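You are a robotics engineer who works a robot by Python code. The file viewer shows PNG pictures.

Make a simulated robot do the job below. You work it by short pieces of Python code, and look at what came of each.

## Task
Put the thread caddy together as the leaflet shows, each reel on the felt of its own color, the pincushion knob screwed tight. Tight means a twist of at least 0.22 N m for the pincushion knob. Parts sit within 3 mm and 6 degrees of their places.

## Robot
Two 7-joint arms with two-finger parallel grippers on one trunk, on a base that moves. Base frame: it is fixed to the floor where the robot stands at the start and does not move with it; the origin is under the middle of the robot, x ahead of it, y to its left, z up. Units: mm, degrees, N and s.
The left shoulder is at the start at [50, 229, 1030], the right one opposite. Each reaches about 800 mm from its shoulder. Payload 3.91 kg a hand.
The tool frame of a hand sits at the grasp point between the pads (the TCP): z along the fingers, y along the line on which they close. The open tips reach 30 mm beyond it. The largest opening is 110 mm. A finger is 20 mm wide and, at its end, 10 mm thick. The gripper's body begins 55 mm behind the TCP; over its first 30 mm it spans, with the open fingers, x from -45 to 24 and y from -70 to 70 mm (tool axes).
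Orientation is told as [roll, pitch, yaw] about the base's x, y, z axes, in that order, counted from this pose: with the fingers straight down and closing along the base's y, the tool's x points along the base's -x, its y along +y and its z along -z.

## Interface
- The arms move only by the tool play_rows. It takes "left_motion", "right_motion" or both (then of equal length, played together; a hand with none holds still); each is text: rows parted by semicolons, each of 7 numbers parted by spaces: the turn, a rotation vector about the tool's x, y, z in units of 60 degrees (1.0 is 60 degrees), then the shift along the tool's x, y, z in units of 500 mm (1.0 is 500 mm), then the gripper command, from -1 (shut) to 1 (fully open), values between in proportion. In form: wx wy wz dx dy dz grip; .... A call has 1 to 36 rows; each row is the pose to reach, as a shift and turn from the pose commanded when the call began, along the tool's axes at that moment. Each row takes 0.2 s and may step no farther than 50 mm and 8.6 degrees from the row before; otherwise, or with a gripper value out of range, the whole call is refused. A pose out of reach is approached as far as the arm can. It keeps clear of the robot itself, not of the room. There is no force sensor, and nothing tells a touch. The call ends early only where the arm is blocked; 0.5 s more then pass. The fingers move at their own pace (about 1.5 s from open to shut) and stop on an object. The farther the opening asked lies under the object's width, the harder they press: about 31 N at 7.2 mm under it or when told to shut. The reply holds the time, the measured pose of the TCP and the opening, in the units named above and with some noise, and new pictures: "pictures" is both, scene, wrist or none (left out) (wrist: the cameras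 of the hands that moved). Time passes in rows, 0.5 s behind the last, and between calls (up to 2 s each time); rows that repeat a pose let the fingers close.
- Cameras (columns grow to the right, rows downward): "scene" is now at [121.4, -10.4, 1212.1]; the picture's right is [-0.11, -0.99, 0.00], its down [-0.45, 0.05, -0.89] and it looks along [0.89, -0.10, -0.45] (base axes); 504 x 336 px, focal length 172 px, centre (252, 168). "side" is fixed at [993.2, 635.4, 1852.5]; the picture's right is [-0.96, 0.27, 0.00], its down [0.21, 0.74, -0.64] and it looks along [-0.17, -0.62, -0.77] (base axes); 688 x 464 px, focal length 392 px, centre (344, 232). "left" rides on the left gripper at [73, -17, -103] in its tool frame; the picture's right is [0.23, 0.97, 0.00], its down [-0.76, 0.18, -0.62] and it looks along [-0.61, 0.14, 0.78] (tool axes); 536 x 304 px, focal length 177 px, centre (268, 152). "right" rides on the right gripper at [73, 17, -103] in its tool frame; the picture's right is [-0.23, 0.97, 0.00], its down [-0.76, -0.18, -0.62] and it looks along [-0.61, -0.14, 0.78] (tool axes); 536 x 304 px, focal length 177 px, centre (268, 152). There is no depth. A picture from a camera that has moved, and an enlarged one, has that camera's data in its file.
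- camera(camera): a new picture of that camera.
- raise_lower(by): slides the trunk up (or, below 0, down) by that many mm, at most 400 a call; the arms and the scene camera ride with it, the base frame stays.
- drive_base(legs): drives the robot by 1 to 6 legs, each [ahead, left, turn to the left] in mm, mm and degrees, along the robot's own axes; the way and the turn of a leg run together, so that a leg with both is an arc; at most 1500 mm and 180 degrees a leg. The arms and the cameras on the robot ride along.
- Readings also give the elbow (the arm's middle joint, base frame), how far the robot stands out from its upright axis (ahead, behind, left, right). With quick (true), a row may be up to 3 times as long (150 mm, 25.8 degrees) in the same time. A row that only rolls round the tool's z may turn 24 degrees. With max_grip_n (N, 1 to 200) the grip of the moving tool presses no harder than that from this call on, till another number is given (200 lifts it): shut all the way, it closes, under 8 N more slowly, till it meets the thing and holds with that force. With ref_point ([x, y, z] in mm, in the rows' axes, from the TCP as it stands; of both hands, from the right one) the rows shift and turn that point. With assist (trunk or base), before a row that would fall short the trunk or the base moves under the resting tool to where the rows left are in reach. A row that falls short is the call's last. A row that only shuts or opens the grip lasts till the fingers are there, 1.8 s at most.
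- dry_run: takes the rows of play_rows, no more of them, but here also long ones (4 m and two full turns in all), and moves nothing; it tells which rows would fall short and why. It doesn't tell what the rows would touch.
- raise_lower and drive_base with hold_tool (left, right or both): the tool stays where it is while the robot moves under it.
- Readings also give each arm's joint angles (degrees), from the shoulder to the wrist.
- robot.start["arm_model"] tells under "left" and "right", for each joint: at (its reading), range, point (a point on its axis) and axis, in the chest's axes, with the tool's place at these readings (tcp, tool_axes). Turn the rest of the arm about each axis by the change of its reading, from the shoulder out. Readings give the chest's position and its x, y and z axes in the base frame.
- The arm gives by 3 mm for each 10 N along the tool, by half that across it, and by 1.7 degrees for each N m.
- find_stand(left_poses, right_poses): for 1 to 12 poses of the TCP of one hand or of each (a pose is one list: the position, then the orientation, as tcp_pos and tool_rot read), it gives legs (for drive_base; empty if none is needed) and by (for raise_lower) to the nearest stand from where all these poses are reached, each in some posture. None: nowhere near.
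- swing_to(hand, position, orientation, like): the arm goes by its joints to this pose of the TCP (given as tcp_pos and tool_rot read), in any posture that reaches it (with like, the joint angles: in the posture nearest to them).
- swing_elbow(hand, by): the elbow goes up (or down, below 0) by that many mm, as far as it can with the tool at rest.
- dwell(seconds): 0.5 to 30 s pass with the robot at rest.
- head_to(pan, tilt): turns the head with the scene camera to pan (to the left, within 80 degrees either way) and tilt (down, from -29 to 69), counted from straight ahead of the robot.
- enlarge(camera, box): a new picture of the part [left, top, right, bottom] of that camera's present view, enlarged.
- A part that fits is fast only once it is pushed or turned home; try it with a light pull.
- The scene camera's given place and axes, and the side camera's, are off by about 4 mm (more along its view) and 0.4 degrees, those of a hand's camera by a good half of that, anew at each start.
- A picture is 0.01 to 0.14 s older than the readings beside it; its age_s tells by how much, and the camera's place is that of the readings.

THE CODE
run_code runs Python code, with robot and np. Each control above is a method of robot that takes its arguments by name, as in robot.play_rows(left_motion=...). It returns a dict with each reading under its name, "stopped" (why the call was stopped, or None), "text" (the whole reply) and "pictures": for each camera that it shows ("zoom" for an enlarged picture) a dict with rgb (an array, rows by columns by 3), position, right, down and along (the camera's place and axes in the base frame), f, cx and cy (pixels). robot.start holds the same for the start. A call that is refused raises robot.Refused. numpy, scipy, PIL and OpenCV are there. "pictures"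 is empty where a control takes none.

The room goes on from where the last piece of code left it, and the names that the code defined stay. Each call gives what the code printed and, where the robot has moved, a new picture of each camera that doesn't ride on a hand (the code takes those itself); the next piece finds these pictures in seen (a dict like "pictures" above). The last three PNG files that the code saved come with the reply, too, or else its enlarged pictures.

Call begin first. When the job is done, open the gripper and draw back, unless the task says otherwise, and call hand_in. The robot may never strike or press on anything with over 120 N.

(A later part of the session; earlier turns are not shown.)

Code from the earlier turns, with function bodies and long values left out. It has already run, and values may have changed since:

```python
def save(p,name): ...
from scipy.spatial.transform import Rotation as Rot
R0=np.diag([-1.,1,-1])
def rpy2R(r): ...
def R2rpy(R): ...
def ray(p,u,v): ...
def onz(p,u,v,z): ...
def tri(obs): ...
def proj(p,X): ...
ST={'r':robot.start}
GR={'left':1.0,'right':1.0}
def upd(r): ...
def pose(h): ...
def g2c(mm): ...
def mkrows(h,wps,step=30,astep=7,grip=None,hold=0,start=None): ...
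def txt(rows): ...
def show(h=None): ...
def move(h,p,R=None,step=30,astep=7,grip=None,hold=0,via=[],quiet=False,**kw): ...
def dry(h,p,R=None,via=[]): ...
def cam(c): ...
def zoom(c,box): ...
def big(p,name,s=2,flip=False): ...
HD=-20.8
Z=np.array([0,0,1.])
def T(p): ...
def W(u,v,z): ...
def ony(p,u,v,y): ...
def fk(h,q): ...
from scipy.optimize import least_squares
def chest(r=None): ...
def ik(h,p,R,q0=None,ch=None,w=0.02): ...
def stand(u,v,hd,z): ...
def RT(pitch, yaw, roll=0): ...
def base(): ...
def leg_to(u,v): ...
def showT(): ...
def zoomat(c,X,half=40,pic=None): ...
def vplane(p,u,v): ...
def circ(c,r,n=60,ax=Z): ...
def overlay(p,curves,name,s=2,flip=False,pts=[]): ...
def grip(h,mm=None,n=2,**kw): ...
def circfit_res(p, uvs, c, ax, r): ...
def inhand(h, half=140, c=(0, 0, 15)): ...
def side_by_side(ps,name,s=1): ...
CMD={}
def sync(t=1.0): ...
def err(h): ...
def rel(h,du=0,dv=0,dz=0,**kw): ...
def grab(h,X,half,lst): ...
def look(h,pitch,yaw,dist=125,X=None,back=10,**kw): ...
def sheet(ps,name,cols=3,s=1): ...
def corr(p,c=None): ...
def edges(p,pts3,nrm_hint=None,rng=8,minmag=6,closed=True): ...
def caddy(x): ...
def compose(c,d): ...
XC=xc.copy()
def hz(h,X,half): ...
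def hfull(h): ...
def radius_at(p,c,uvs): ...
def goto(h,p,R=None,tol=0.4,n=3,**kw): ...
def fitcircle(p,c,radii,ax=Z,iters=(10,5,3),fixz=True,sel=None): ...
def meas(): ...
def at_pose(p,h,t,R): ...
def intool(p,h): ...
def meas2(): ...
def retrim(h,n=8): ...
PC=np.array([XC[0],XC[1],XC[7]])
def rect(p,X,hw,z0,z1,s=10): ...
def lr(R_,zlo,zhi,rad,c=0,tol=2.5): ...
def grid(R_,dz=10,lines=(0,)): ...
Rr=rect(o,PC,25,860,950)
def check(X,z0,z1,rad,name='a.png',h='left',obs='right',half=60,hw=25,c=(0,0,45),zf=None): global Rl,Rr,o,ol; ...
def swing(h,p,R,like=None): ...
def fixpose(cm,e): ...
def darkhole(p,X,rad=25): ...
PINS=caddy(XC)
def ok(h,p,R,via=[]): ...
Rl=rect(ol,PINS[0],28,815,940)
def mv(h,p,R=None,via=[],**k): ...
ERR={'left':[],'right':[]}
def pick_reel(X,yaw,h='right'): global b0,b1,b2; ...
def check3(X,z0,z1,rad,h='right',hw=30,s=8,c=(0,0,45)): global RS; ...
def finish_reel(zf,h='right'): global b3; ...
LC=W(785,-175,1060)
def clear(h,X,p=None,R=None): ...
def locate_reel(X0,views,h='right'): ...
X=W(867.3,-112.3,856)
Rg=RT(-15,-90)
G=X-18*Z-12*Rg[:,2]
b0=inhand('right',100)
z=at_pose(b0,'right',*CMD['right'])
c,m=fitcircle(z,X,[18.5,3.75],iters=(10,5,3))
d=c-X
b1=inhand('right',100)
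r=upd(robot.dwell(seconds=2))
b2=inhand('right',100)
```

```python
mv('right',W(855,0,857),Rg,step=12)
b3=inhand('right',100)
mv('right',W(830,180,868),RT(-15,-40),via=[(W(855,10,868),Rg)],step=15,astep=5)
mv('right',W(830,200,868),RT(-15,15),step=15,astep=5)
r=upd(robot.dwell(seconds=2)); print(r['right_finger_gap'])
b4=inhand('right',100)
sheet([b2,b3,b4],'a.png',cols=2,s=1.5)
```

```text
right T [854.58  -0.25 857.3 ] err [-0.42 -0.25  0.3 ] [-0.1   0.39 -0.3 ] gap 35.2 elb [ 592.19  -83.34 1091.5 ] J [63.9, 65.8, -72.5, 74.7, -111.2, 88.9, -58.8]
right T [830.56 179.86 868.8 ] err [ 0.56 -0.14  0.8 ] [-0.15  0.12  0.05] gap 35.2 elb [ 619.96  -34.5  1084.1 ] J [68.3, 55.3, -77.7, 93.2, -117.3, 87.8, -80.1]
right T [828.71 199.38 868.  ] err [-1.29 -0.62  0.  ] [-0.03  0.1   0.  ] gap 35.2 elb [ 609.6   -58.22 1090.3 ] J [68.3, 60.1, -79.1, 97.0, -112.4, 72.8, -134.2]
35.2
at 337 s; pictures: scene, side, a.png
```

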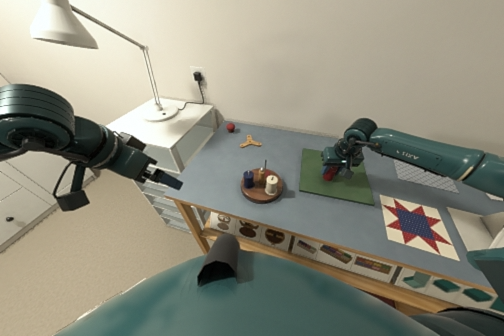

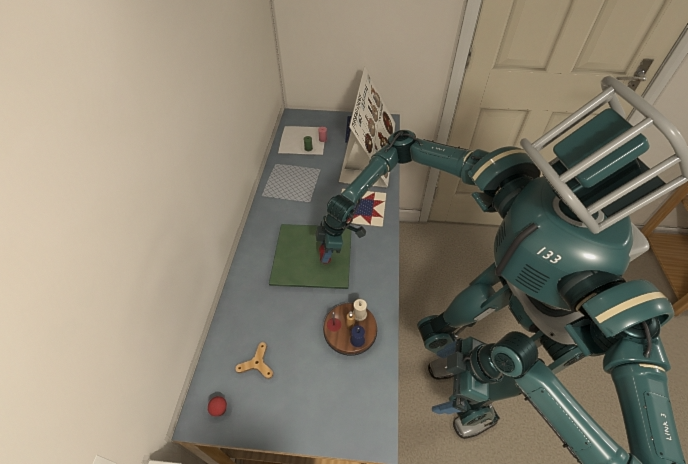

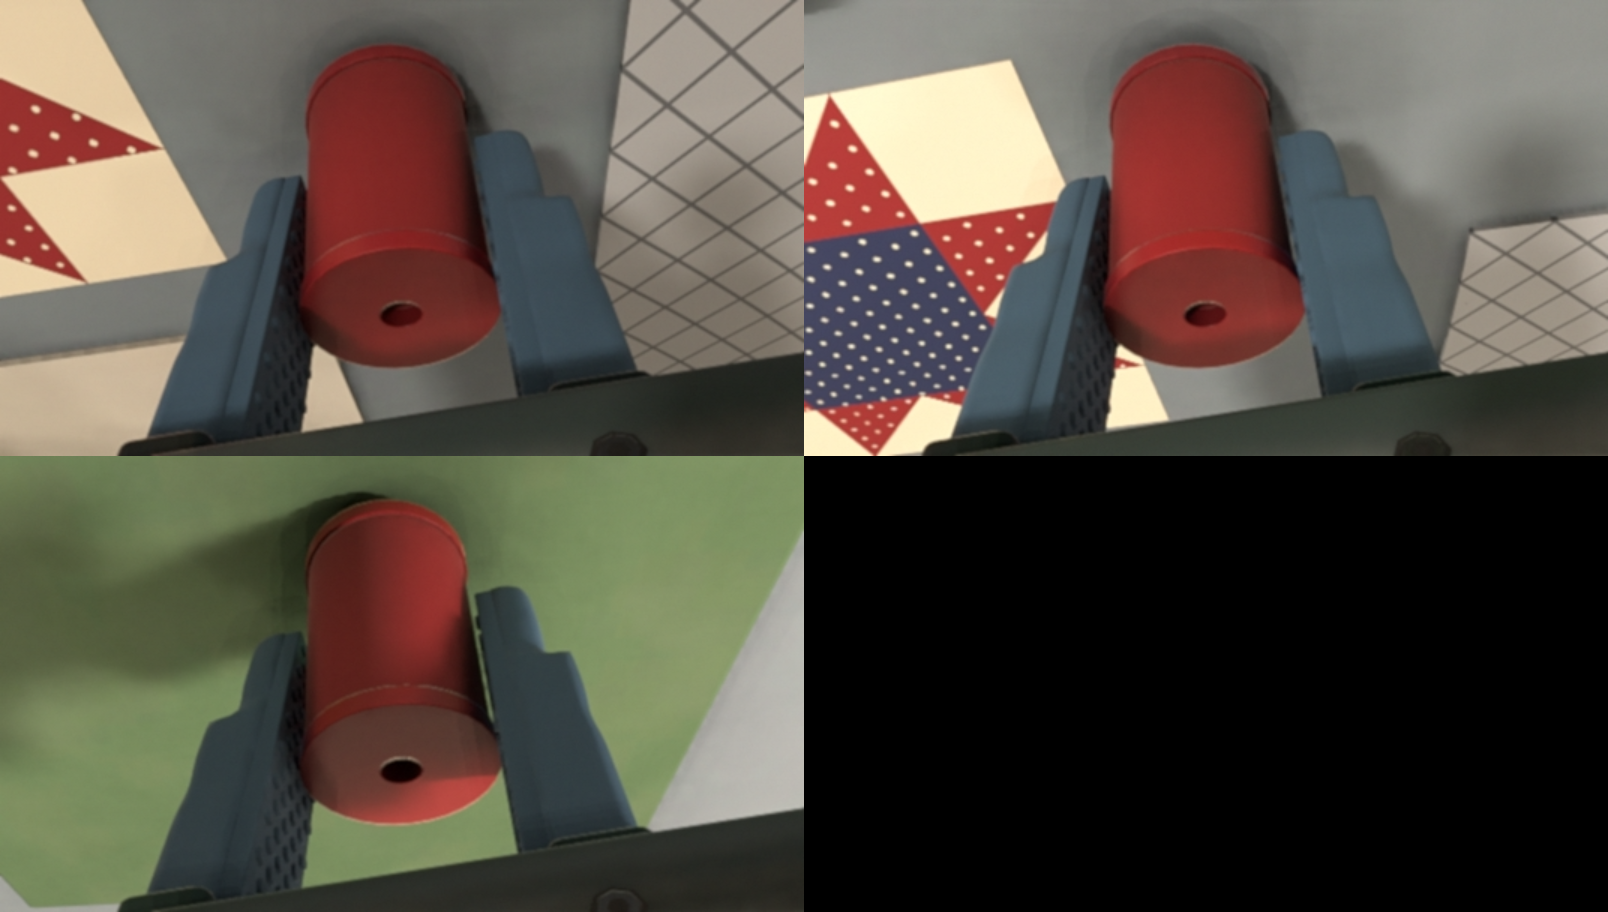

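```python
for po,Ro in [(W(700,570,965),RT(-50,-60)),(W(680,560,965),RT(-50,-50)),(W(660,550,965),RT(-50,-42))]:
    if ok('left',po,Ro): mv('left',po,Ro); break
Rg=RT(-15,10); offs=Rg[:,2]*12; offs[2]=0
ERR['right']=ERR['right'][-2:]
mv('right',W(790,330,972),Rg,via=[(W(825,220,940),Rg)],step=15,quiet=True)
mv('right',np.r_[PINS[2,:2],968]-offs,Rg,step=15)
mv('right',np.r_[PINS[2,:2],958]-offs,Rg,step=5)
retrim('right',4)
mv('right',np.r_[PINS[2,:2],952]-offs,Rg,step=3)
check(PINS[2],820,940,18.5,h='right',obs='left',hw=28,half=70); print(T(Rr['rt']),T(Rl['rt']))
```

```text
left hand would fall short: row 5, 6, 7, 8 (row 5: joint 7 at its end (1 is at the shoulder); short by 25.0 mm and 7.0 degrees; another posture of the arm reaches the last pose; with assist the robot looks for a place from which the rows are in reach)
left hand would fall short: row 6, 7 (row 6: joint 7 at its end (1 is at the shoulder); short by 28.0 mm and 8.0 degrees; another posture of the arm reaches the last pose; with assist the robot looks for a place from which the rows are in reach)
left T [659.18 549.92 966.2 ] err [-0.82 -0.08  1.2 ] [ 0.43 -0.39  0.89] gap 109.5 elb [ 333.94  814.47 1215.1 ] J [107.9, 41.7, -124.0, 111.8, -92.3, 15.1, -172.2]
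right T [775.25 430.24 966.8 ] err [-0.86 -1.26 -1.2 ] [-0.08 -0.12 -0.23] gap 35.2 elb [ 672.65  128.11 1115.  ] J [83.0, 24.6, -79.5, 87.0, -111.3, 92.8, -107.7]
right T [775.49 430.44 956.4 ] err [-0.61 -1.06 -1.6 ] [-0.1  -0.02 -0.13] gap 35.2 elb [ 670.43  129.73 1109.2 ] J [82.1, 24.7, -80.0, 86.9, -112.0, 91.8, -107.6]
retrim right 4 [-0.71 -0.84 -1.25] [-0.07 -0.01 -0.14]
right T [776.42 432.5  953.3 ] err [0.31 1.01 1.3 ] [-0.1  -0.02 -0.13] gap 35.2 elb [ 670.98  130.8  1107.4 ] J [81.8, 24.4, -80.3, 86.4, -112.3, 91.4, -107.8]
[-0.65 -0.76  0.  ] [ 0. -1.  0.]
at 347 s; pictures: scene, side, a.png
```

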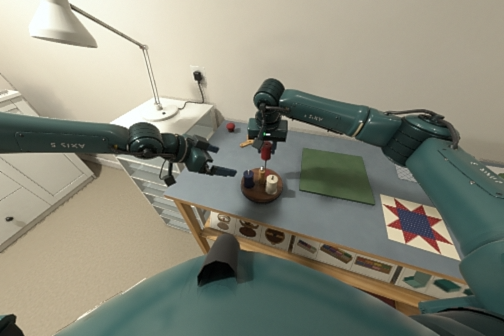

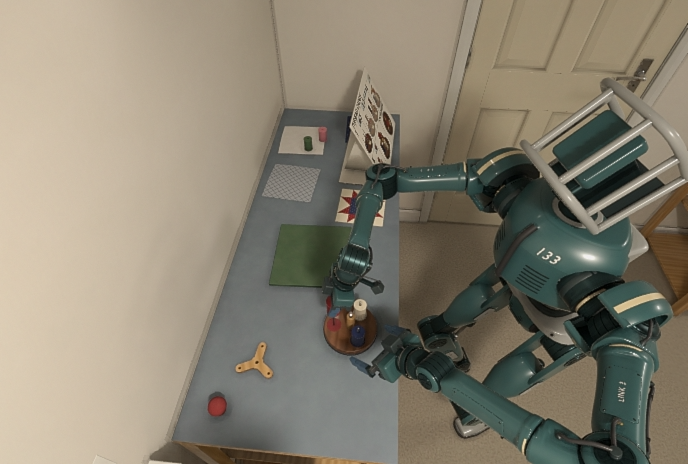

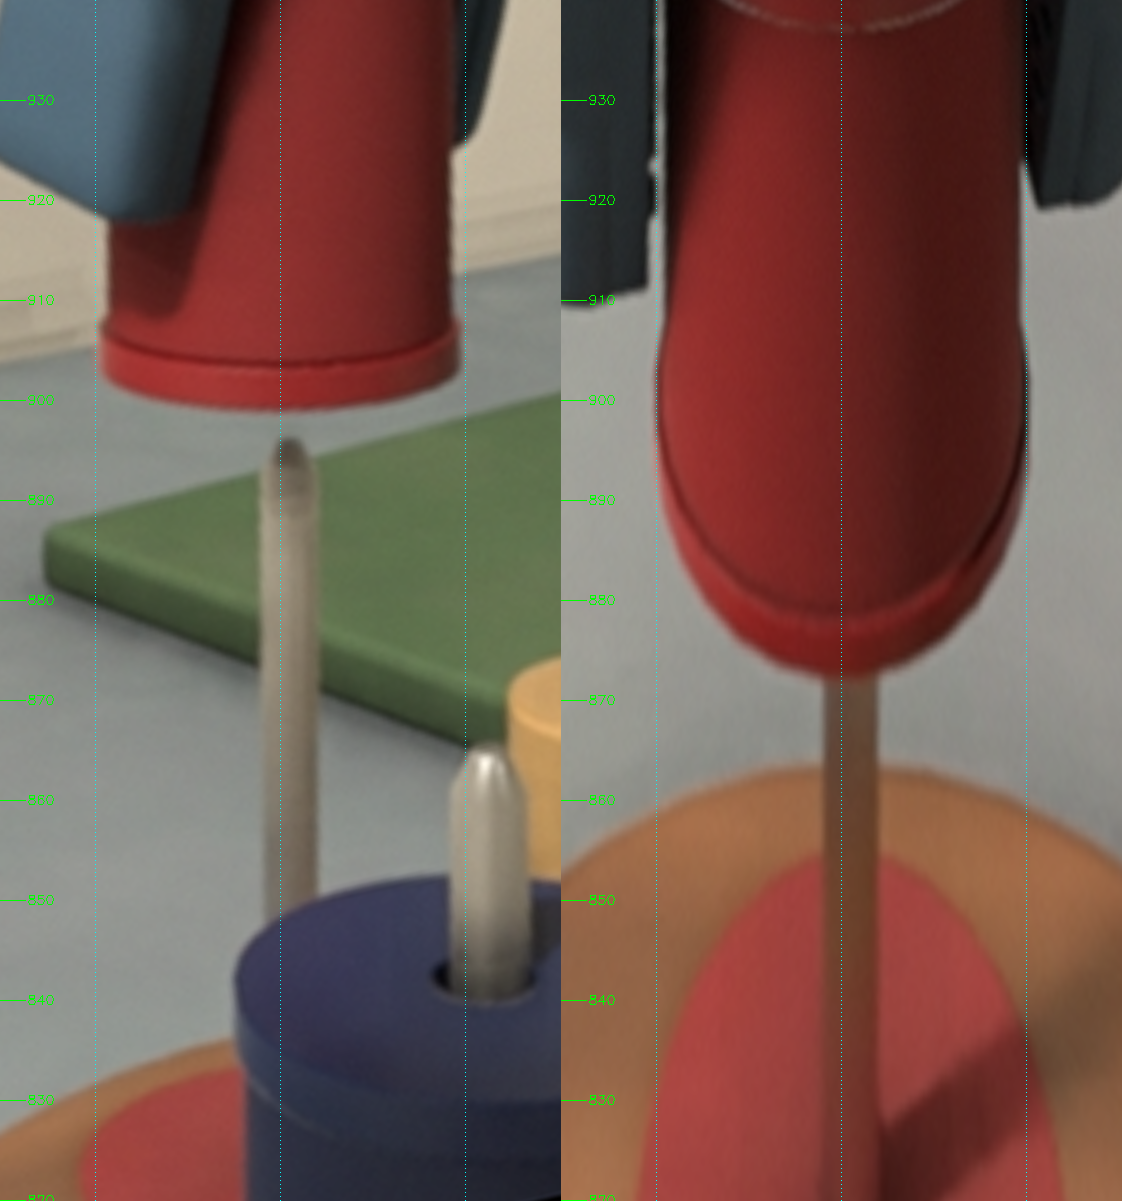

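```python
rel('right',du=-0.4,dv=-0.8,dz=-2,step=2)
rel('right',dz=-18,step=2)
check(PINS[2],820,940,18.5,h='right',obs='left',hw=28,half=70)
b3=inhand('right',100); sheet([b2,b3],'b.png',cols=2)
```

```text
right T [776.36 431.52 951.3 ] err [0.66 0.82 1.3 ] [-0.1  -0.02 -0.13] gap 35.2 elb [ 671.06  126.65 1110.6 ] J [81.6, 24.5, -80.4, 86.5, -112.4, 91.2, -107.7]
right T [776.51 431.14 933.2 ] err [0.8  0.45 1.2 ] [-0.1  -0.02 -0.13] gap 35.2 elb [ 671.    126.52 1098.9 ] J [80.0, 24.6, -81.4, 86.4, -113.7, 89.4, -107.4]
at 349 s; pictures: scene, side, a.png, b.png
```

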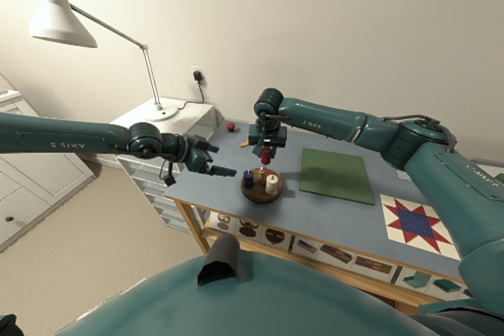

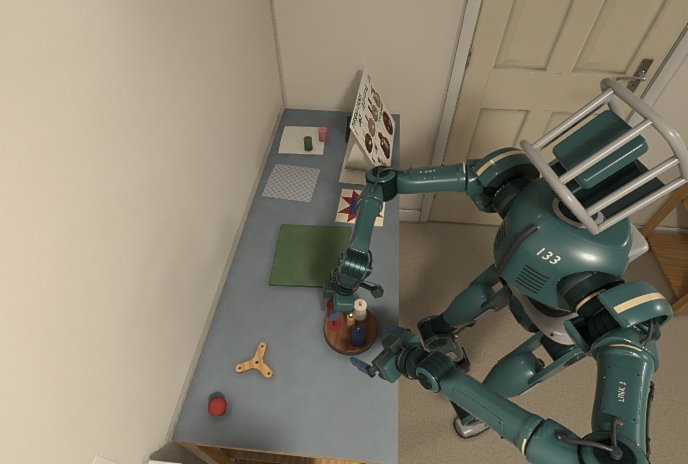

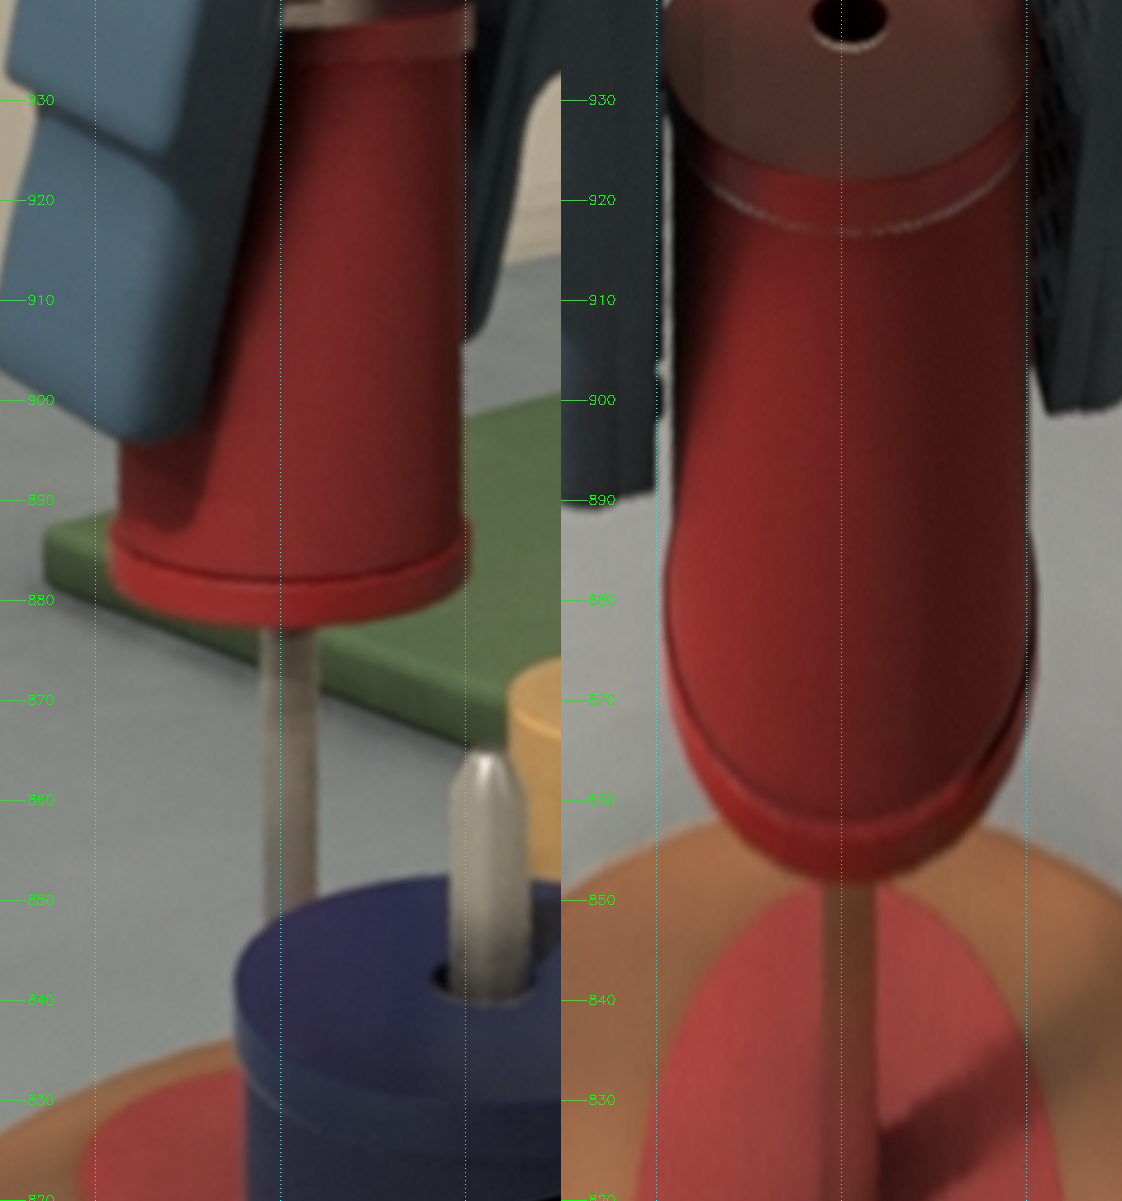

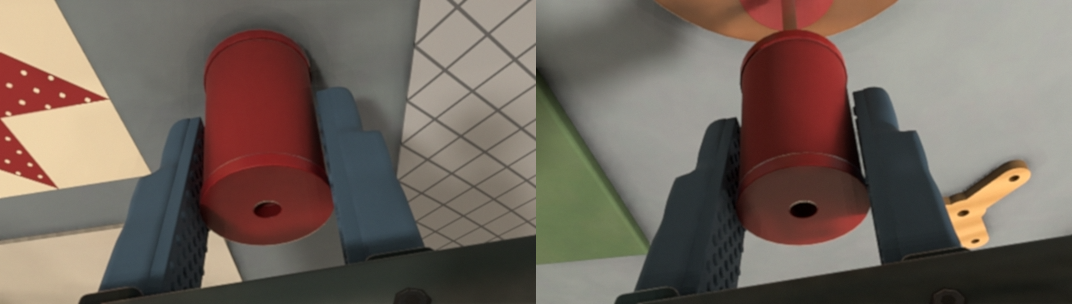

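```python
finish_reel(871.8)
b4=inhand('right',100,(0,0,100))
sheet([b3,b4],'b.png',cols=2)
big(hz('left',W(735,432,860),90),'a.png',2,flip=True)
```

```text
[0.63 0.06 1.3 ]
[-1.04  0.5   2.3 ]
right T [775.37 431.03 872.6 ] err [-0.33  0.34  1.3 ] [-0.02  0.1  -0.  ] gap 35.2 elb [ 664.12  129.15 1072.3 ] J [74.9, 24.1, -84.6, 84.3, -118.0, 83.1, -107.1]
right gap 48.2 T [775.21 431.18 872.  ] [  0.1 -14.9  10.1]
right T [776.23 432.43 966.2 ] err [ 0.53  1.74 -0.1 ] [0.08 0.12 0.13] gap 48.2 elb [ 673.64  125.49 1114.8 ] J [83.4, 24.6, -80.2, 86.7, -110.7, 92.1, -108.0]
at 358 s; pictures: scene, side, b.png, a.png
```

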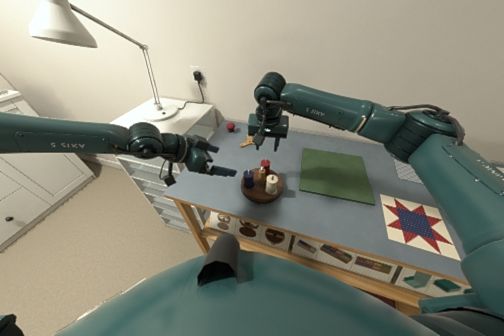

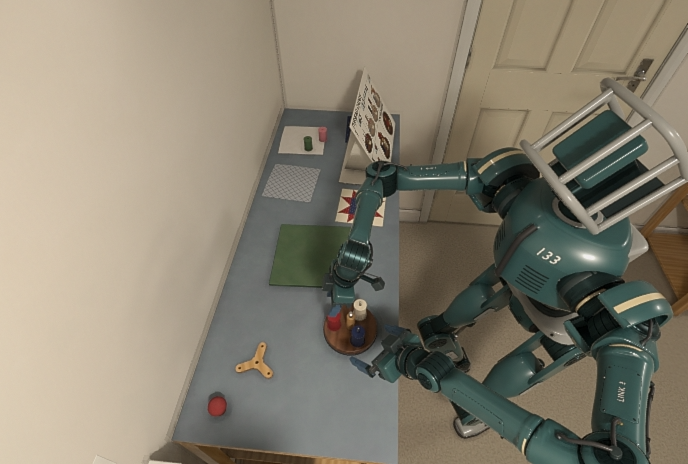

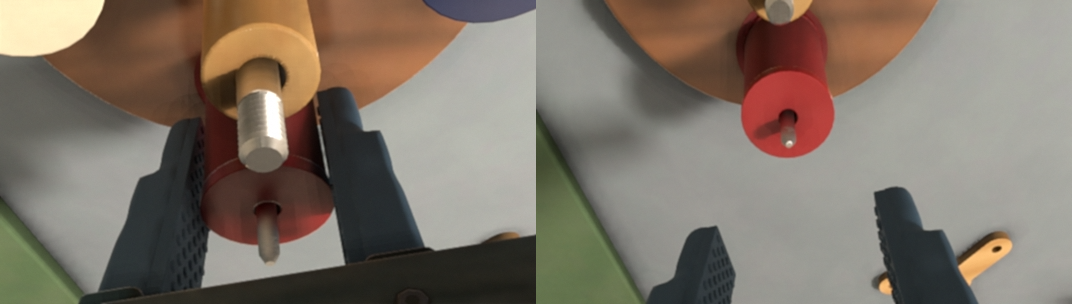

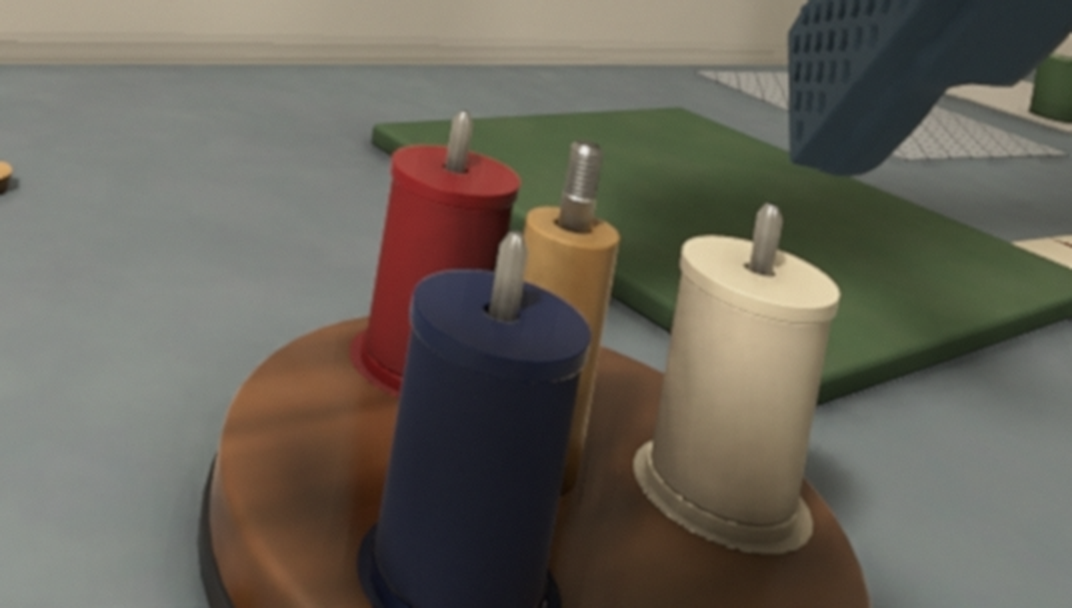

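```python
mv('right',W(680,270,1030),RT(0,20),via=[(W(770,420,1010),RT(-15,10))],grip=1.0)
mv('left',W(530,640,1040),RT(0,15))
r=upd(robot.raise_lower(by=55))
r=upd(robot.drive_base(legs=[[0,0,-50+HD-base()[1]]])); showT()
r=upd(robot.drive_base(legs=[leg_to(270,520)])); showT()
r=upd(robot.head_to(pan=55,tilt=45))
```

```text
right T [ 681.54  268.31 1030.9 ] err [ 1.54 -1.69  0.9 ] [0.28 0.1  0.4 ] gap 109.3 elb [ 639.57  -16.57 1135.7 ] J [85.1, 52.5, -69.9, 116.0, -85.4, 105.7, -114.7]
resync left (array([129.18, -90.08, -73.8 ]), array([-11.1 , -50.77, -52.6 ]))
left T [659.18 549.92 966.2 ] err [129.18 -90.08 -73.8 ] [-11.1  -50.77 -52.6 ] gap 109.5 elb [ 336.28  817.6  1213.7 ] J [108.2, 41.8, -123.8, 112.0, -91.6, 15.5, -172.7]
!! time_s: 360.7
left_tcp_pos: [811.5, 280.0, 966.2]
left_tool_rot: [1.0, -50.0, -62.6]
left_finger_gap: 109.5
left_joint angles: [108.2, 41.8, -123.8, 112.0, -91.6, 15.5, -172.7]
left_elbow: [604.7, 644.9, 1213.7]
left hand out of reach, approached as far as the arm can: row 1 (row 1: joint 7 at its end (1 is at the shoulder); short by 13.0 mm and 5.0 degrees)
right_tcp_pos: [732.5, 8.7, 1030.9]
rig [0. 0. 0. 0. 0. 0.]
Traceback (most recent call last):
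  File "code75", line 3, in <module>
    mv('left',W(530,640,1040),RT(0,15))
    ~~^^^^^^^^^^^^^^^^^^^^^^^^^^^^^^^^^
  File "code61", line 8, in mv
    print('!!',r['text'][:400],e); CMD[h]=pose(h); ERR[h]=[]; raise RuntimeError('fell short')
                                                              ^^^^^^^^^^^^^^^^^^^^^^^^^^^^^^^^
RuntimeError: fell short
at 361 s; pictures: scene, side
```

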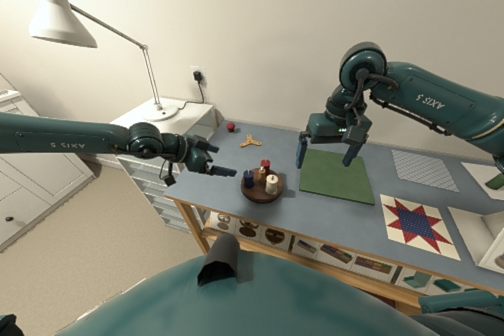

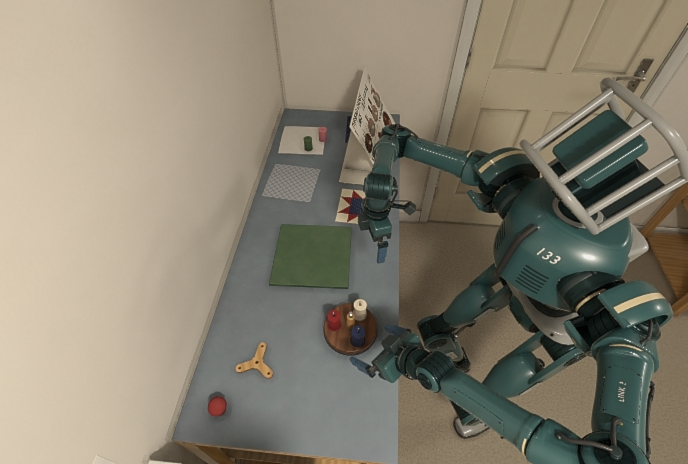

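```python
p,R=CMD['left']
mv('left',p+[0,0,10],R@Rot.from_euler('z',-30,degrees=True).as_matrix())
mv('left',W(530,640,1040),RT(0,15),via=[(W(620,600,1020),RT(-25,0))])
r=upd(robot.raise_lower(by=55))
r=upd(robot.drive_base(legs=[[0,0,-50+HD-base()[1]]])); showT()
r=upd(robot.drive_base(legs=[leg_to(270,520)])); showT()
r=upd(robot.head_to(pan=55,tilt=45))
```

```text
left T [658.92 550.04 976.6 ] err [-0.26  0.12  0.4 ] [-0.19  0.09 -0.14] gap 109.5 elb [ 331.48  818.13 1212.6 ] J [108.4, 42.9, -122.1, 112.5, -89.1, 17.3, -144.9]
left T [ 529.54  638.88 1040.1 ] err [-0.46 -1.12  0.1 ] [-0.03  0.1  -0.2 ] gap 109.5 elb [ 285.87  806.69 1295.1 ] J [131.1, 43.9, -123.9, 115.8, -65.1, 75.8, -127.2]
baseT [230.67 316.43   0.  ] -48.5 chest z 1204.1 stands [446.0, 295.0, 500.0, 532.0]
left tcpT [ 634.05  144.68 1094.  ] rot [  0.    0.  -55.7] elbowT [ 710.82  429.19 1352.3 ] J [132.0, 43.4, -125.0, 115.7, -64.5, 75.2, -127.6] gap 109.5
right tcpT [ 336.81 -123.23 1085.3 ] rot [  0.2   0.1 -50.2] elbowT [  48.1  -181.55 1200.7 ] J [87.6, 53.0, -73.2, 116.0, -84.6, 103.9, -114.9] gap 109.3
baseT [270.94 522.14   0.  ] -48.5 chest z 1203.1 stands [445.0, 295.0, 501.0, 531.0]
left tcpT [ 676.63  350.52 1096.  ] rot [  0.   -0.1 -55.7] elbowT [ 747.57  632.06 1353.6 ] J [132.0, 43.4, -125.0, 115.7, -64.5, 75.1, -127.7] gap 109.5
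right tcpT [ 378.06   81.89 1084.8 ] rot [  0.1   0.1 -50.2] elbowT [  92.66   22.47 1202.  ] J [87.6, 53.0, -73.2, 115.9, -84.6, 103.9, -114.9] gap 109.3
at 374 s; pictures: scene, side
```

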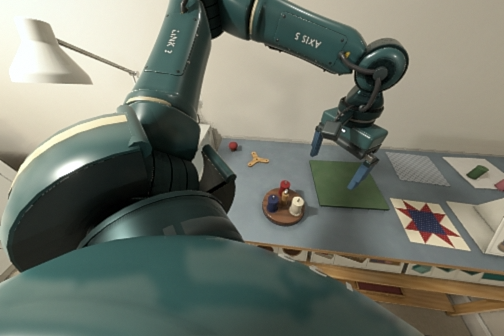

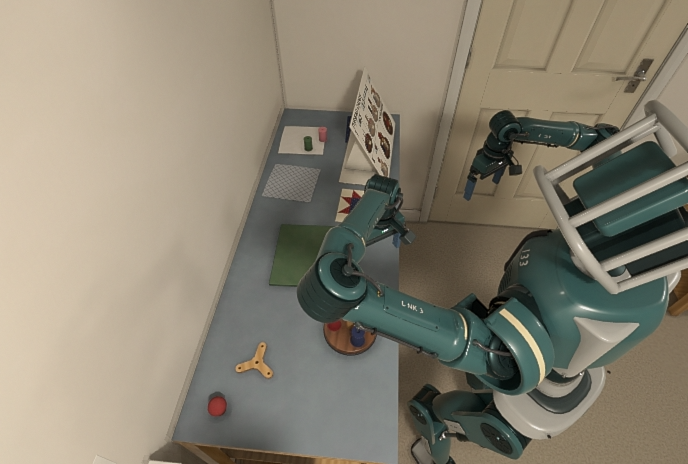

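```python
sync(0.5); ERR={'left':[],'right':[]}
SP0=W(978,548,808)
mv('left',W(930,520,1000),RT(0,0))
PV=[]
for pitch,yaw,d in [(-20,0,130),(0,0,110),(0,60,100),(0,120,100),(0,180,100),(0,60,70)]:
    look('left',pitch,yaw,d,X=SP0,back=0); PV.append((inhand('left',90,(0,0,d)),CMD['left'])); print(T(np.array(ST['r']['left_elbow'])),ST['r']['left_joint angles'])
e=np.mean(ERR['left'],0); PVc=[at_pose(p,'left',*fixpose(cm,e)) for p,cm in PV]; retrim('left',20)
sheet(PVc,'a.png',cols=2,s=1.5)
```

```text
left T [929.81 517.83 998.9 ] err [-0.19 -2.17 -1.1 ] [-0.1  0.  -0.1] gap 109.5 elb [ 758.85  762.04 1230.  ] J [114.4, 74.7, -122.9, 87.8, -83.2, 80.9, -120.9]
[ 740.93  800.48 1206.  ] [108.2, 83.2, -127.4, 102.7, -112.6, 64.5, -104.5]
[ 772.07  737.11 1213.2 ] [100.9, 70.2, -124.5, 71.8, -78.1, 68.4, -133.5]
[ 771.64  736.84 1209.6 ] [98.8, 70.0, -123.6, 71.1, -78.1, 67.3, -73.7]
[ 769.12  737.27 1206.9 ] [98.1, 70.2, -122.5, 71.3, -78.7, 67.5, -13.4]
[ 771.19  737.74 1208.1 ] [97.5, 70.3, -121.6, 71.2, -78.9, 67.6, 46.4]
[ 773.4   731.62 1189.8 ] [87.4, 69.2, -114.2, 68.6, -80.5, 64.8, -74.0]
retrim left 7 [ 0.1  -0.76 -1.15] [-0.1   0.06  0.08]
at 390 s; pictures: scene, side, a.png
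```

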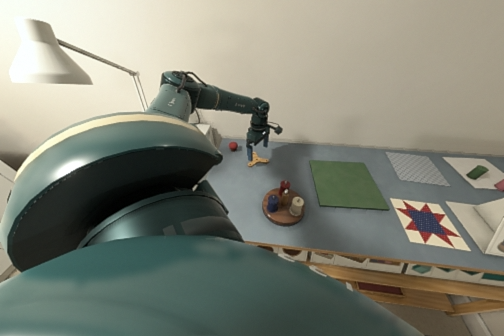

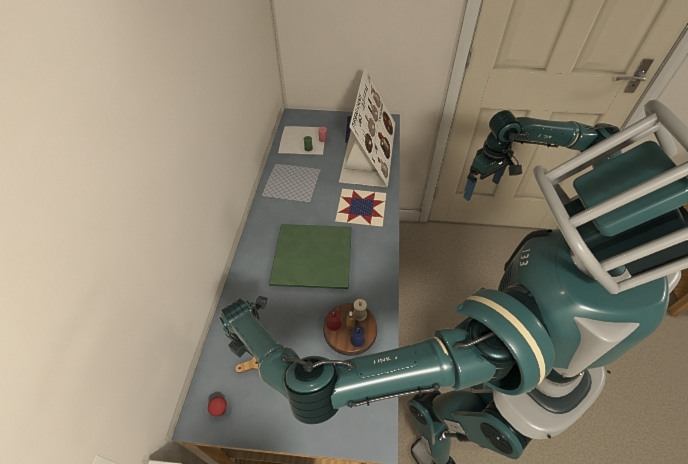

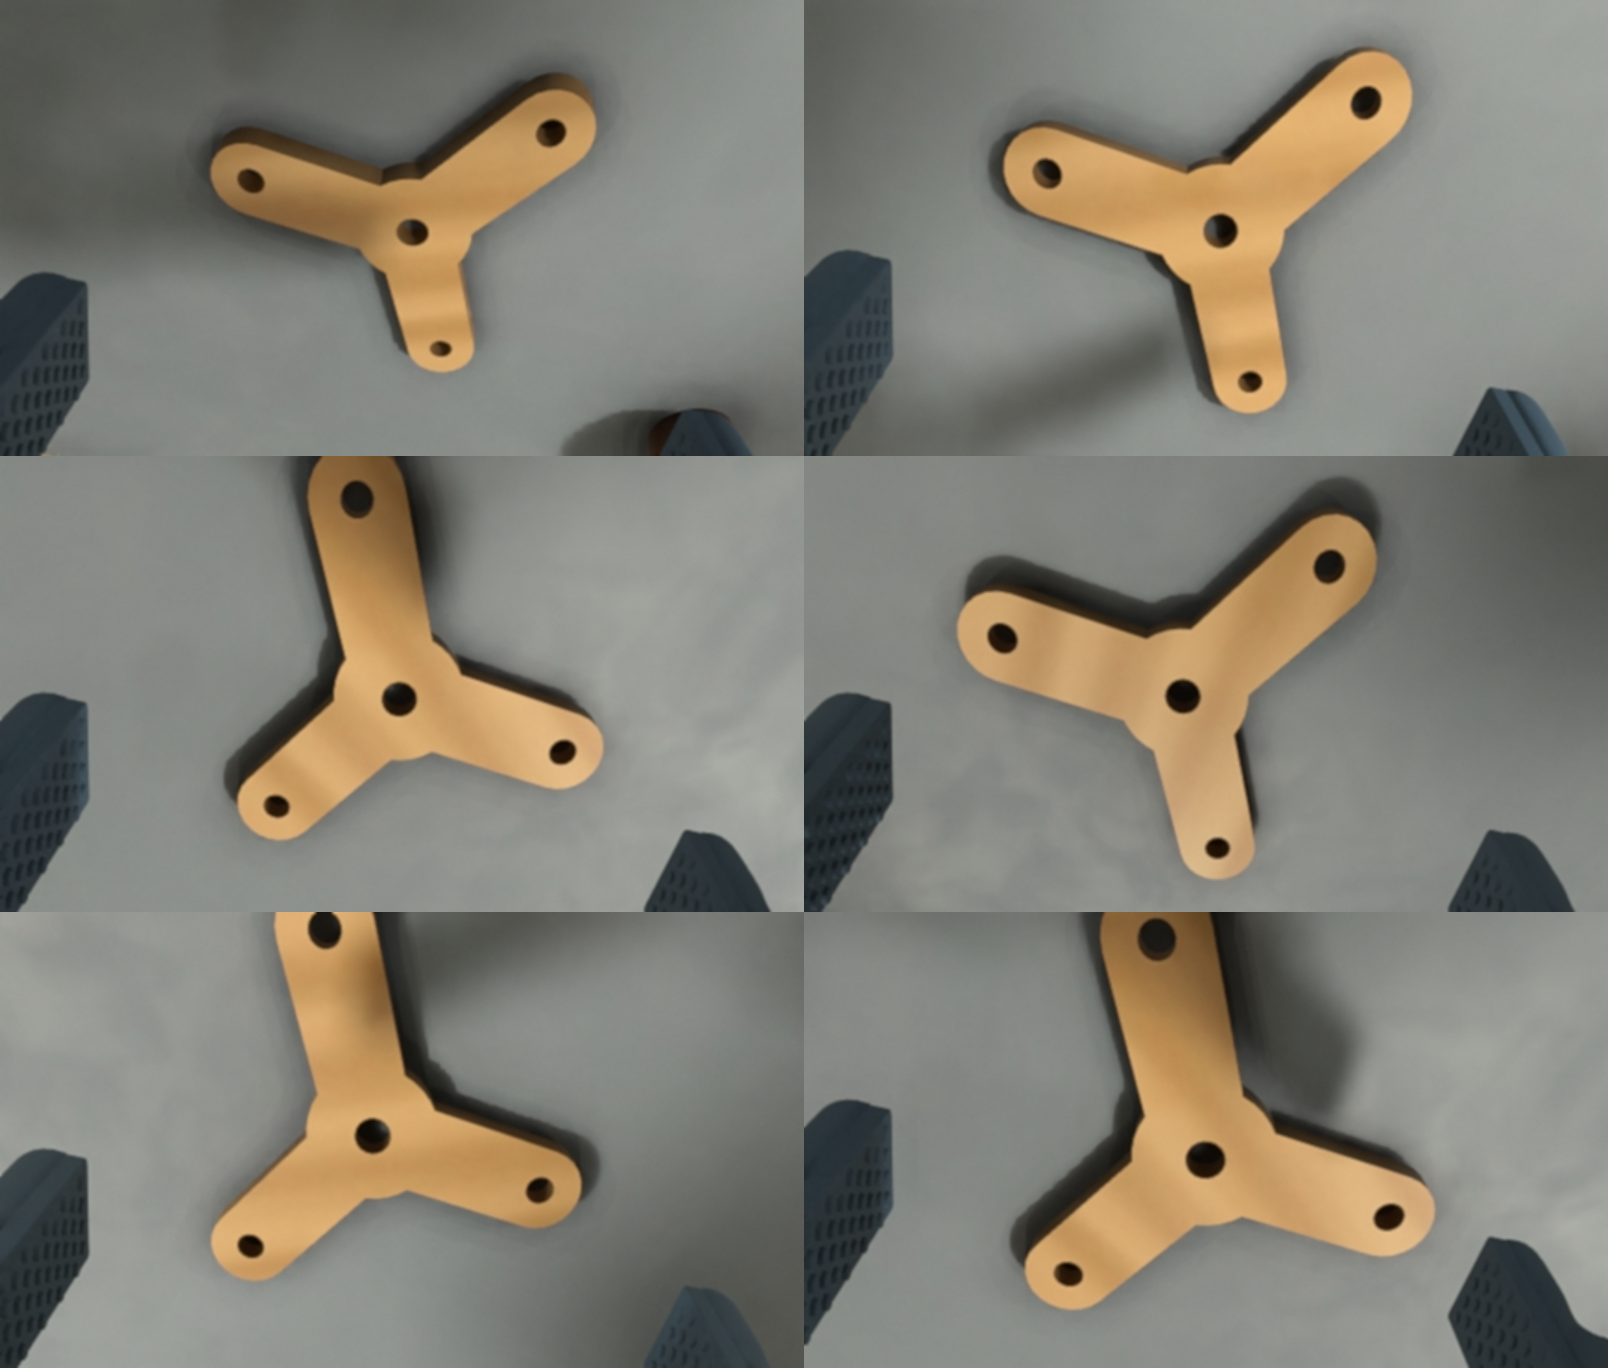

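```python
obs={0:[(412.5,232),(251,181),(551,133),(441,349)],1:[(1220.5,231),(1047,173),(1366.5,103),(1250,382)],2:[(399.5,699),(357,499),(562.5,752),(276.5,806)],3:[(1183,696),(1002.5,638),(1329.5,566.5),(1217.5,848)],4:[(373,1136),(325,929),(540,1190),(250.5,1246)],5:[(1205.5,1160),(1156.5,939),(1389,1217),(1068.5,1274)]}
ob=[(PVc[i],(u-804*(i%2))/1.5,(v-456*(i//2))/1.5) for i in obs for u,v in obs[i]]
pts=np.array([onz(*o,808) for o in ob]); 
SC,e=tri([ob[4*i] for i in range(6)]); print('centre',T(SC),e)
angs=np.array([np.degrees(np.arctan2(*T(p-SC)[1::-1])) for p in pts]).reshape(6,4)[:,1:]; print(angs)
HS=[]
for k,a0 in enumerate((20,140,-100)):
    sel=[ob[4*i+1+j] for i in range(6) for j in range(3) if abs((angs[i,j]-a0+180)%360-180)<55]
    X,e=tri(sel); HS.append(X); print(T(X),np.linalg.norm((X-SC)[:2]),np.degrees(np.arctan2(*T(X-SC)[1::-1])),e)
p=PVc[5]; zt=808
f=lambda u,v: onz(p,(u-804)/1.5,(v-912)/1.5,zt)
print('centre hole d',np.linalg.norm(f(1186,1160)-f(1225,1160)),'outer d',np.linalg.norm(f(1137,939)-f(1176,939)),'arm w',np.linalg.norm(f(1117,1010)-f(1228,1000)),'hub r',np.linalg.norm(f(1205.5,1160)-f(1210,1225)),np.linalg.norm(f(1205.5,1160)-f(1132,1150)))
```

```text
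centre [977.6  552.7  808.89] [0.52, 1.02, 0.83, 0.75, 0.66, 0.7]
[[-93.45 143.67  24.96]
 [-94.9  143.6   25.97]
 [-95.2  145.47  24.38]
 [ 24.42 -94.81 145.04]
 [ 24.39 -95.33 145.82]
 [-95.4  144.01  26.17]]
[1020.87  572.82  808.97] 47.71353662912312 24.934939960909855 [0.56, 1.01, 0.84, 0.75, 0.67, 0.67]
[938.57 580.11 808.98] 47.69430347744745 144.91757723792097 [0.45, 1.01, 0.89, 0.72, 0.6, 0.83]
[973.45 505.21 808.88] 47.67626986456562 -94.98894724915438 [0.74, 0.97, 0.82, 0.64, 0.51, 0.5]
centre hole d 9.253295548492742 outer d 7.797015920531425 arm w 23.42274917886305 hub r 17.495857039011263 17.473763572059617
at 390 s; pictures: none, as the robot has not moved
```

```python
yawS=24.95; Rg=RT(0,yawS); G=np.r_[SC[:2],831.5]-Rg[:,0]*28
mv('left',G+[0,0,25],Rg,grip=g2c(40),hold=6)
mv('left',G,Rg,step=5)
def spider_fit(p,c,a,nrm=None,its=(10,5,3),rc=4.7,ro=3.8):
    """fit centre (x,y) and heading of the four holes on the plane z=c[2]"""
    x=np.array([c[0],c[1],a],float)
    def cur(x):
        C=np.array([x[0],x[1],c[2]]); l=[circ(C,rc,36)]
        for k in range(3):
            t=np.radians(x[2]+120*k); l.append(circ(C+47.75*np.array([np.cos(t),np.sin(t),0]),ro,36))
        return l
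    for rng in its:
        EO=[(k,edges(p,cc,rng=rng,minmag=8)) for k,cc in enumerate(cur(x))]
        EO=[(k,np.array([q[0] for q in e]),np.array([q[1] for q in e]),np.array([q[2] for q in e])) for k,e in EO if e]
        def f(x):
            l=cur(x); return np.concatenate([np.sum((proj(p,l[k][i])-uv)*n,1) for k,i,uv,n in EO])
        s=least_squares(f,x,loss='cauchy',f_scale=.7); x=s.x
    return x,cur(x),float(np.median(np.abs(s.fun)))
b0=at_pose(inhand('left',150,(20,0,22)),'left',*CMD['left'])
x,cv,m=spider_fit(b0,SC,yawS+HD); print(T(np.r_[x[:2],0]),x[2]-HD,m)
overlay(b0,cv,'a.png')
```

```text
left T [1002.85  564.94  853.4 ] err [-0.14  0.42 -3.1 ] [ 0.18  0.08 -0.15] gap 40.3 elb [ 778.3   714.23 1175.3 ] J [83.2, 65.7, -114.2, 57.8, -75.2, 63.2, -117.7]
left T [1004.7   564.57  832.2 ] err [1.71 0.06 0.7 ] [ 0.1   0.27 -0.15] gap 40.3 elb [ 778.42  705.18 1163.3 ] J [79.2, 63.5, -113.6, 54.4, -73.3, 60.6, -119.3]
[976.59 551.84   0.  ] 25.15157801465132 0.2644911588829515
at 394 s; pictures: scene, side, a.png
```

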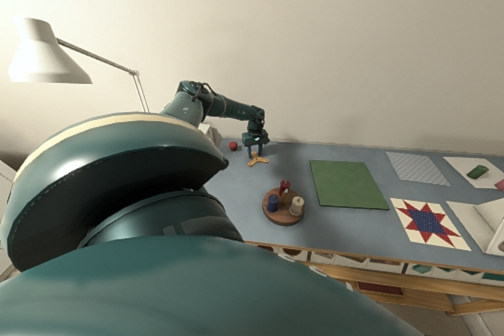

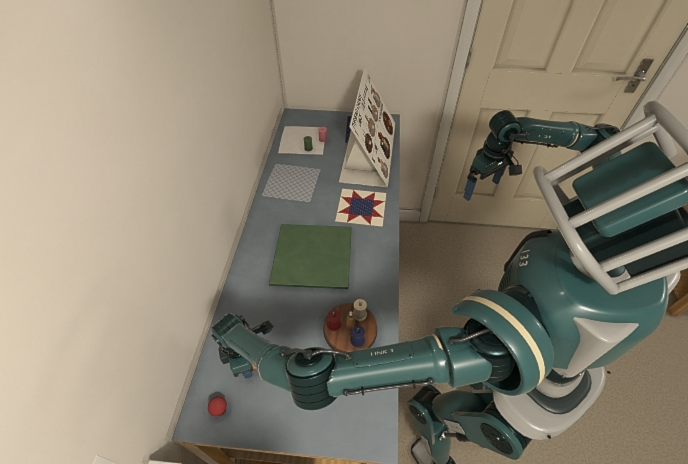

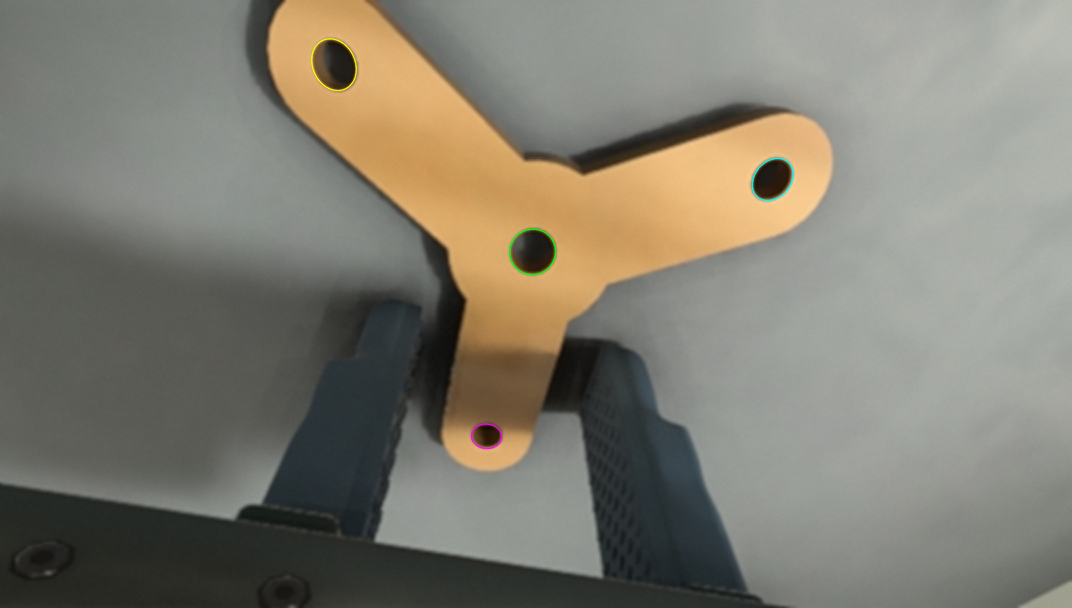

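```python
grip('left',None,n=3,max_grip_n=20)
def spider_pose(p,x0,its=(10,5,3),rc=4.7,ro=3.85):
    """6-dof pose of the spider's top face in the frame of p; x = centre, rotvec(deg); arm 0 along local +x"""
    x=np.array(x0,float)
    loc=[circ([0,0,0],rc,36)]+[circ(47.75*np.array([np.cos(t),np.sin(t),0]),ro,36) for t in np.radians([0,120,240])]
    def cur(x):
        R=Rot.from_rotvec(np.radians(x[3:])).as_matrix(); return [l@R.T+x[:3] for l in loc]
    for rng in its:
        EO=[(k,edges(p,cc,rng=rng,minmag=8)) for k,cc in enumerate(cur(x))]
        EO=[(k,np.array([q[0] for q in e]),np.array([q[1] for q in e]),np.array([q[2] for q in e])) for k,e in EO if e]
        def f(x):
            l=cur(x); return np.concatenate([np.sum((proj(p,l[k][i])-uv)*n,1) for k,i,uv,n in EO])
        s=least_squares(f,x,loss='cauchy',f_scale=.7); x=s.x
    return x,cur(x),float(np.median(np.abs(s.fun)))
def sp_in_hand():
    z=at_pose(inhand('left',150,(20,0,22)),'left',np.zeros(3),R0)   # hand frame with z up, x ahead
    x,cv,m=spider_pose(z,[-29,0,-22.5,0,0,0]); print('spider in hand',x,round(m,2)); return x,z,cv
x,z,cv=sp_in_hand()
rel('left',dz=8,step=3,hold=3)
x,z,cv=sp_in_hand()
r=upd(robot.dwell(seconds=2)); print(r['left_finger_gap'])
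x,z,cv=sp_in_hand(); overlay(z,cv,'a.png')
```

```text
left gap 21.0 T [1004.55  564.41  832.2 ] [ 0.1  0.  24.7]
spider in hand [-28.81   0.23 -23.02  -0.43   0.1    0.4 ] 0.47
left T [1002.12  564.88  839.5 ] err [-0.86  0.36  0.  ] [ 0.27  0.13 -0.05] gap 21.0 elb [ 777.94  709.81 1170.8 ] J [80.5, 64.4, -113.6, 56.0, -74.3, 61.5, -118.4]
spider in hand [-28.83   0.27 -23.02  -0.47   0.18   0.41] 0.48
21.0
spider in hand [-28.82   0.29 -23.03  -0.4    0.14   0.4 ] 0.45
at 399 s; pictures: scene, side, a.png
```

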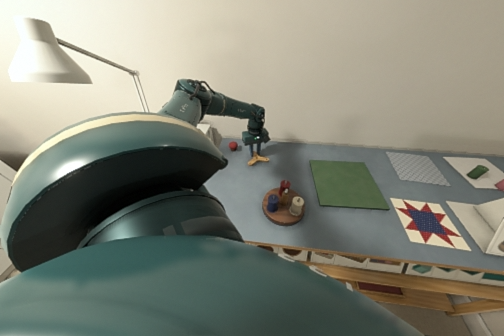

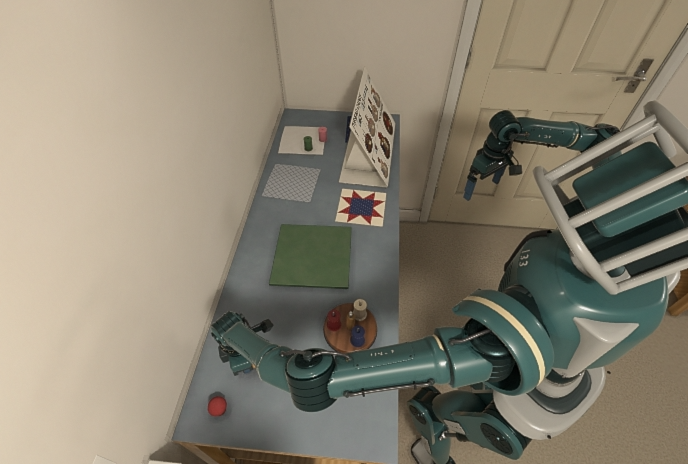

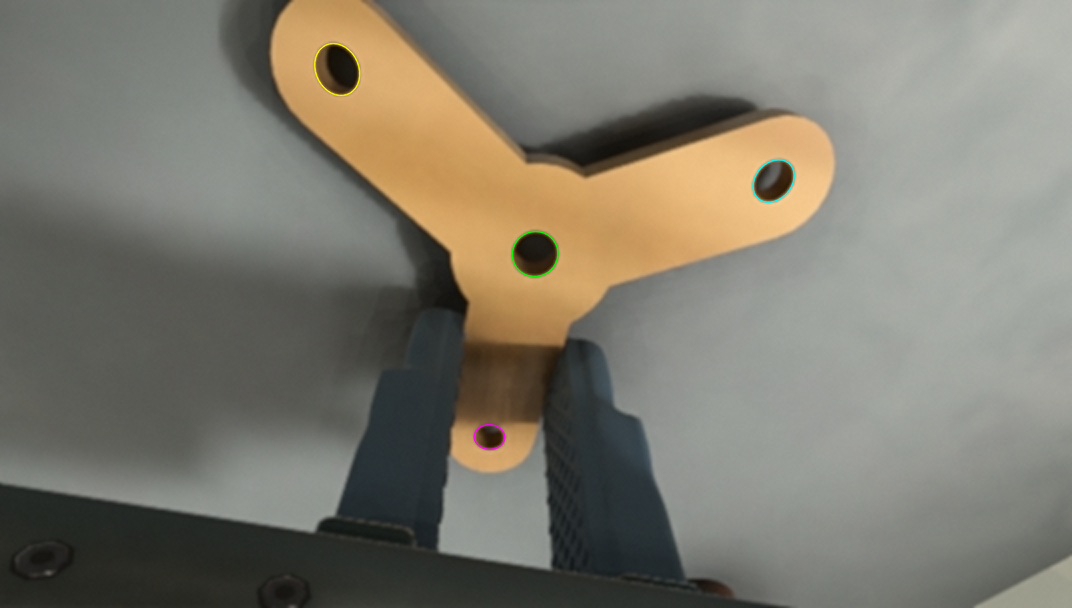

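```python
SH=x.copy()
def spider_tcp(c,yaw,ztop):
    y=yaw-SH[5]; Rz=Rot.from_euler('z',y+HD,degrees=True).as_matrix()
    return np.r_[c[:2],ztop]-Rz@SH[:3],RT(0,y)
yawC=XC[2]-HD
p,R=spider_tcp(PC,yawC,940)
mv('left',p,R,via=[(np.r_[CMD['left'][0][:2],900],CMD['left'][1]),(W(880,490,963),RT(0,12))],step=15,astep=3,quiet=True)
ERR['left']=ERR['left'][-1:]
for po,Ro in [(W(630,310,950),RT(-52,50)),(W(610,330,950),RT(-52,40)),(W(590,340,950),RT(-52,30))]:
    if ok('right',po,Ro,via=[(W(520,220,1030),RT(-30,0))]): mv('right',po,Ro,via=[(W(520,220,1030),RT(-30,0))],astep=7); break
for zt in (930,924,920):
    mv('left',*spider_tcp(PC,yawC,zt),step=4)
retrim('left')
mv('left',*spider_tcp(PC,yawC,917),step=4)
big(hz('right',PC,75),'a.png',2,flip=True)
big(inhand('left',150,(20,0,22)),'b.png',2)
```

```text
right T [629.23 311.12 952.3 ] err [-0.77  1.12  2.3 ] [ 0.04 -0.11  0.32] gap 109.3 elb [ 356.41  141.7  1301.6 ] J [112.0, -4.5, -145.2, 94.7, -119.2, -24.4, -139.5]
left T [760.41 432.41 952.1 ] err [ 0.2   0.85 -0.93] [ 0.2   0.4  -0.04] gap 21.0 elb [ 776.07  720.66 1215.9 ] J [99.3, 67.6, -112.8, 116.5, -92.8, 76.0, -83.7]
left T [759.49 433.13 947.  ] err [-0.72  1.57 -0.03] [ 0.2   0.4  -0.04] gap 21.0 elb [ 776.67  723.02 1213.1 ] J [98.5, 67.4, -113.1, 116.2, -93.5, 75.1, -83.6]
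left T [760.42 432.09 942.6 ] err [ 0.21  0.53 -0.43] [ 0.3   0.4  -0.04] gap 21.0 elb [ 779.02  721.35 1214.2 ] J [98.0, 67.1, -113.2, 115.9, -93.9, 74.6, -83.5]
retrim left 4 [-0.4   0.87 -0.63] [ 0.23  0.35 -0.09]
left T [759.28 431.44 940.  ] err [-0.93 -0.11 -0.03] [-0.2  -0.3  -0.14] gap 21.0 elb [ 775.61  718.77 1211.9 ] J [97.7, 67.2, -113.3, 116.4, -95.0, 73.9, -82.9]
at 412 s; pictures: scene, side, a.png, b.png
```

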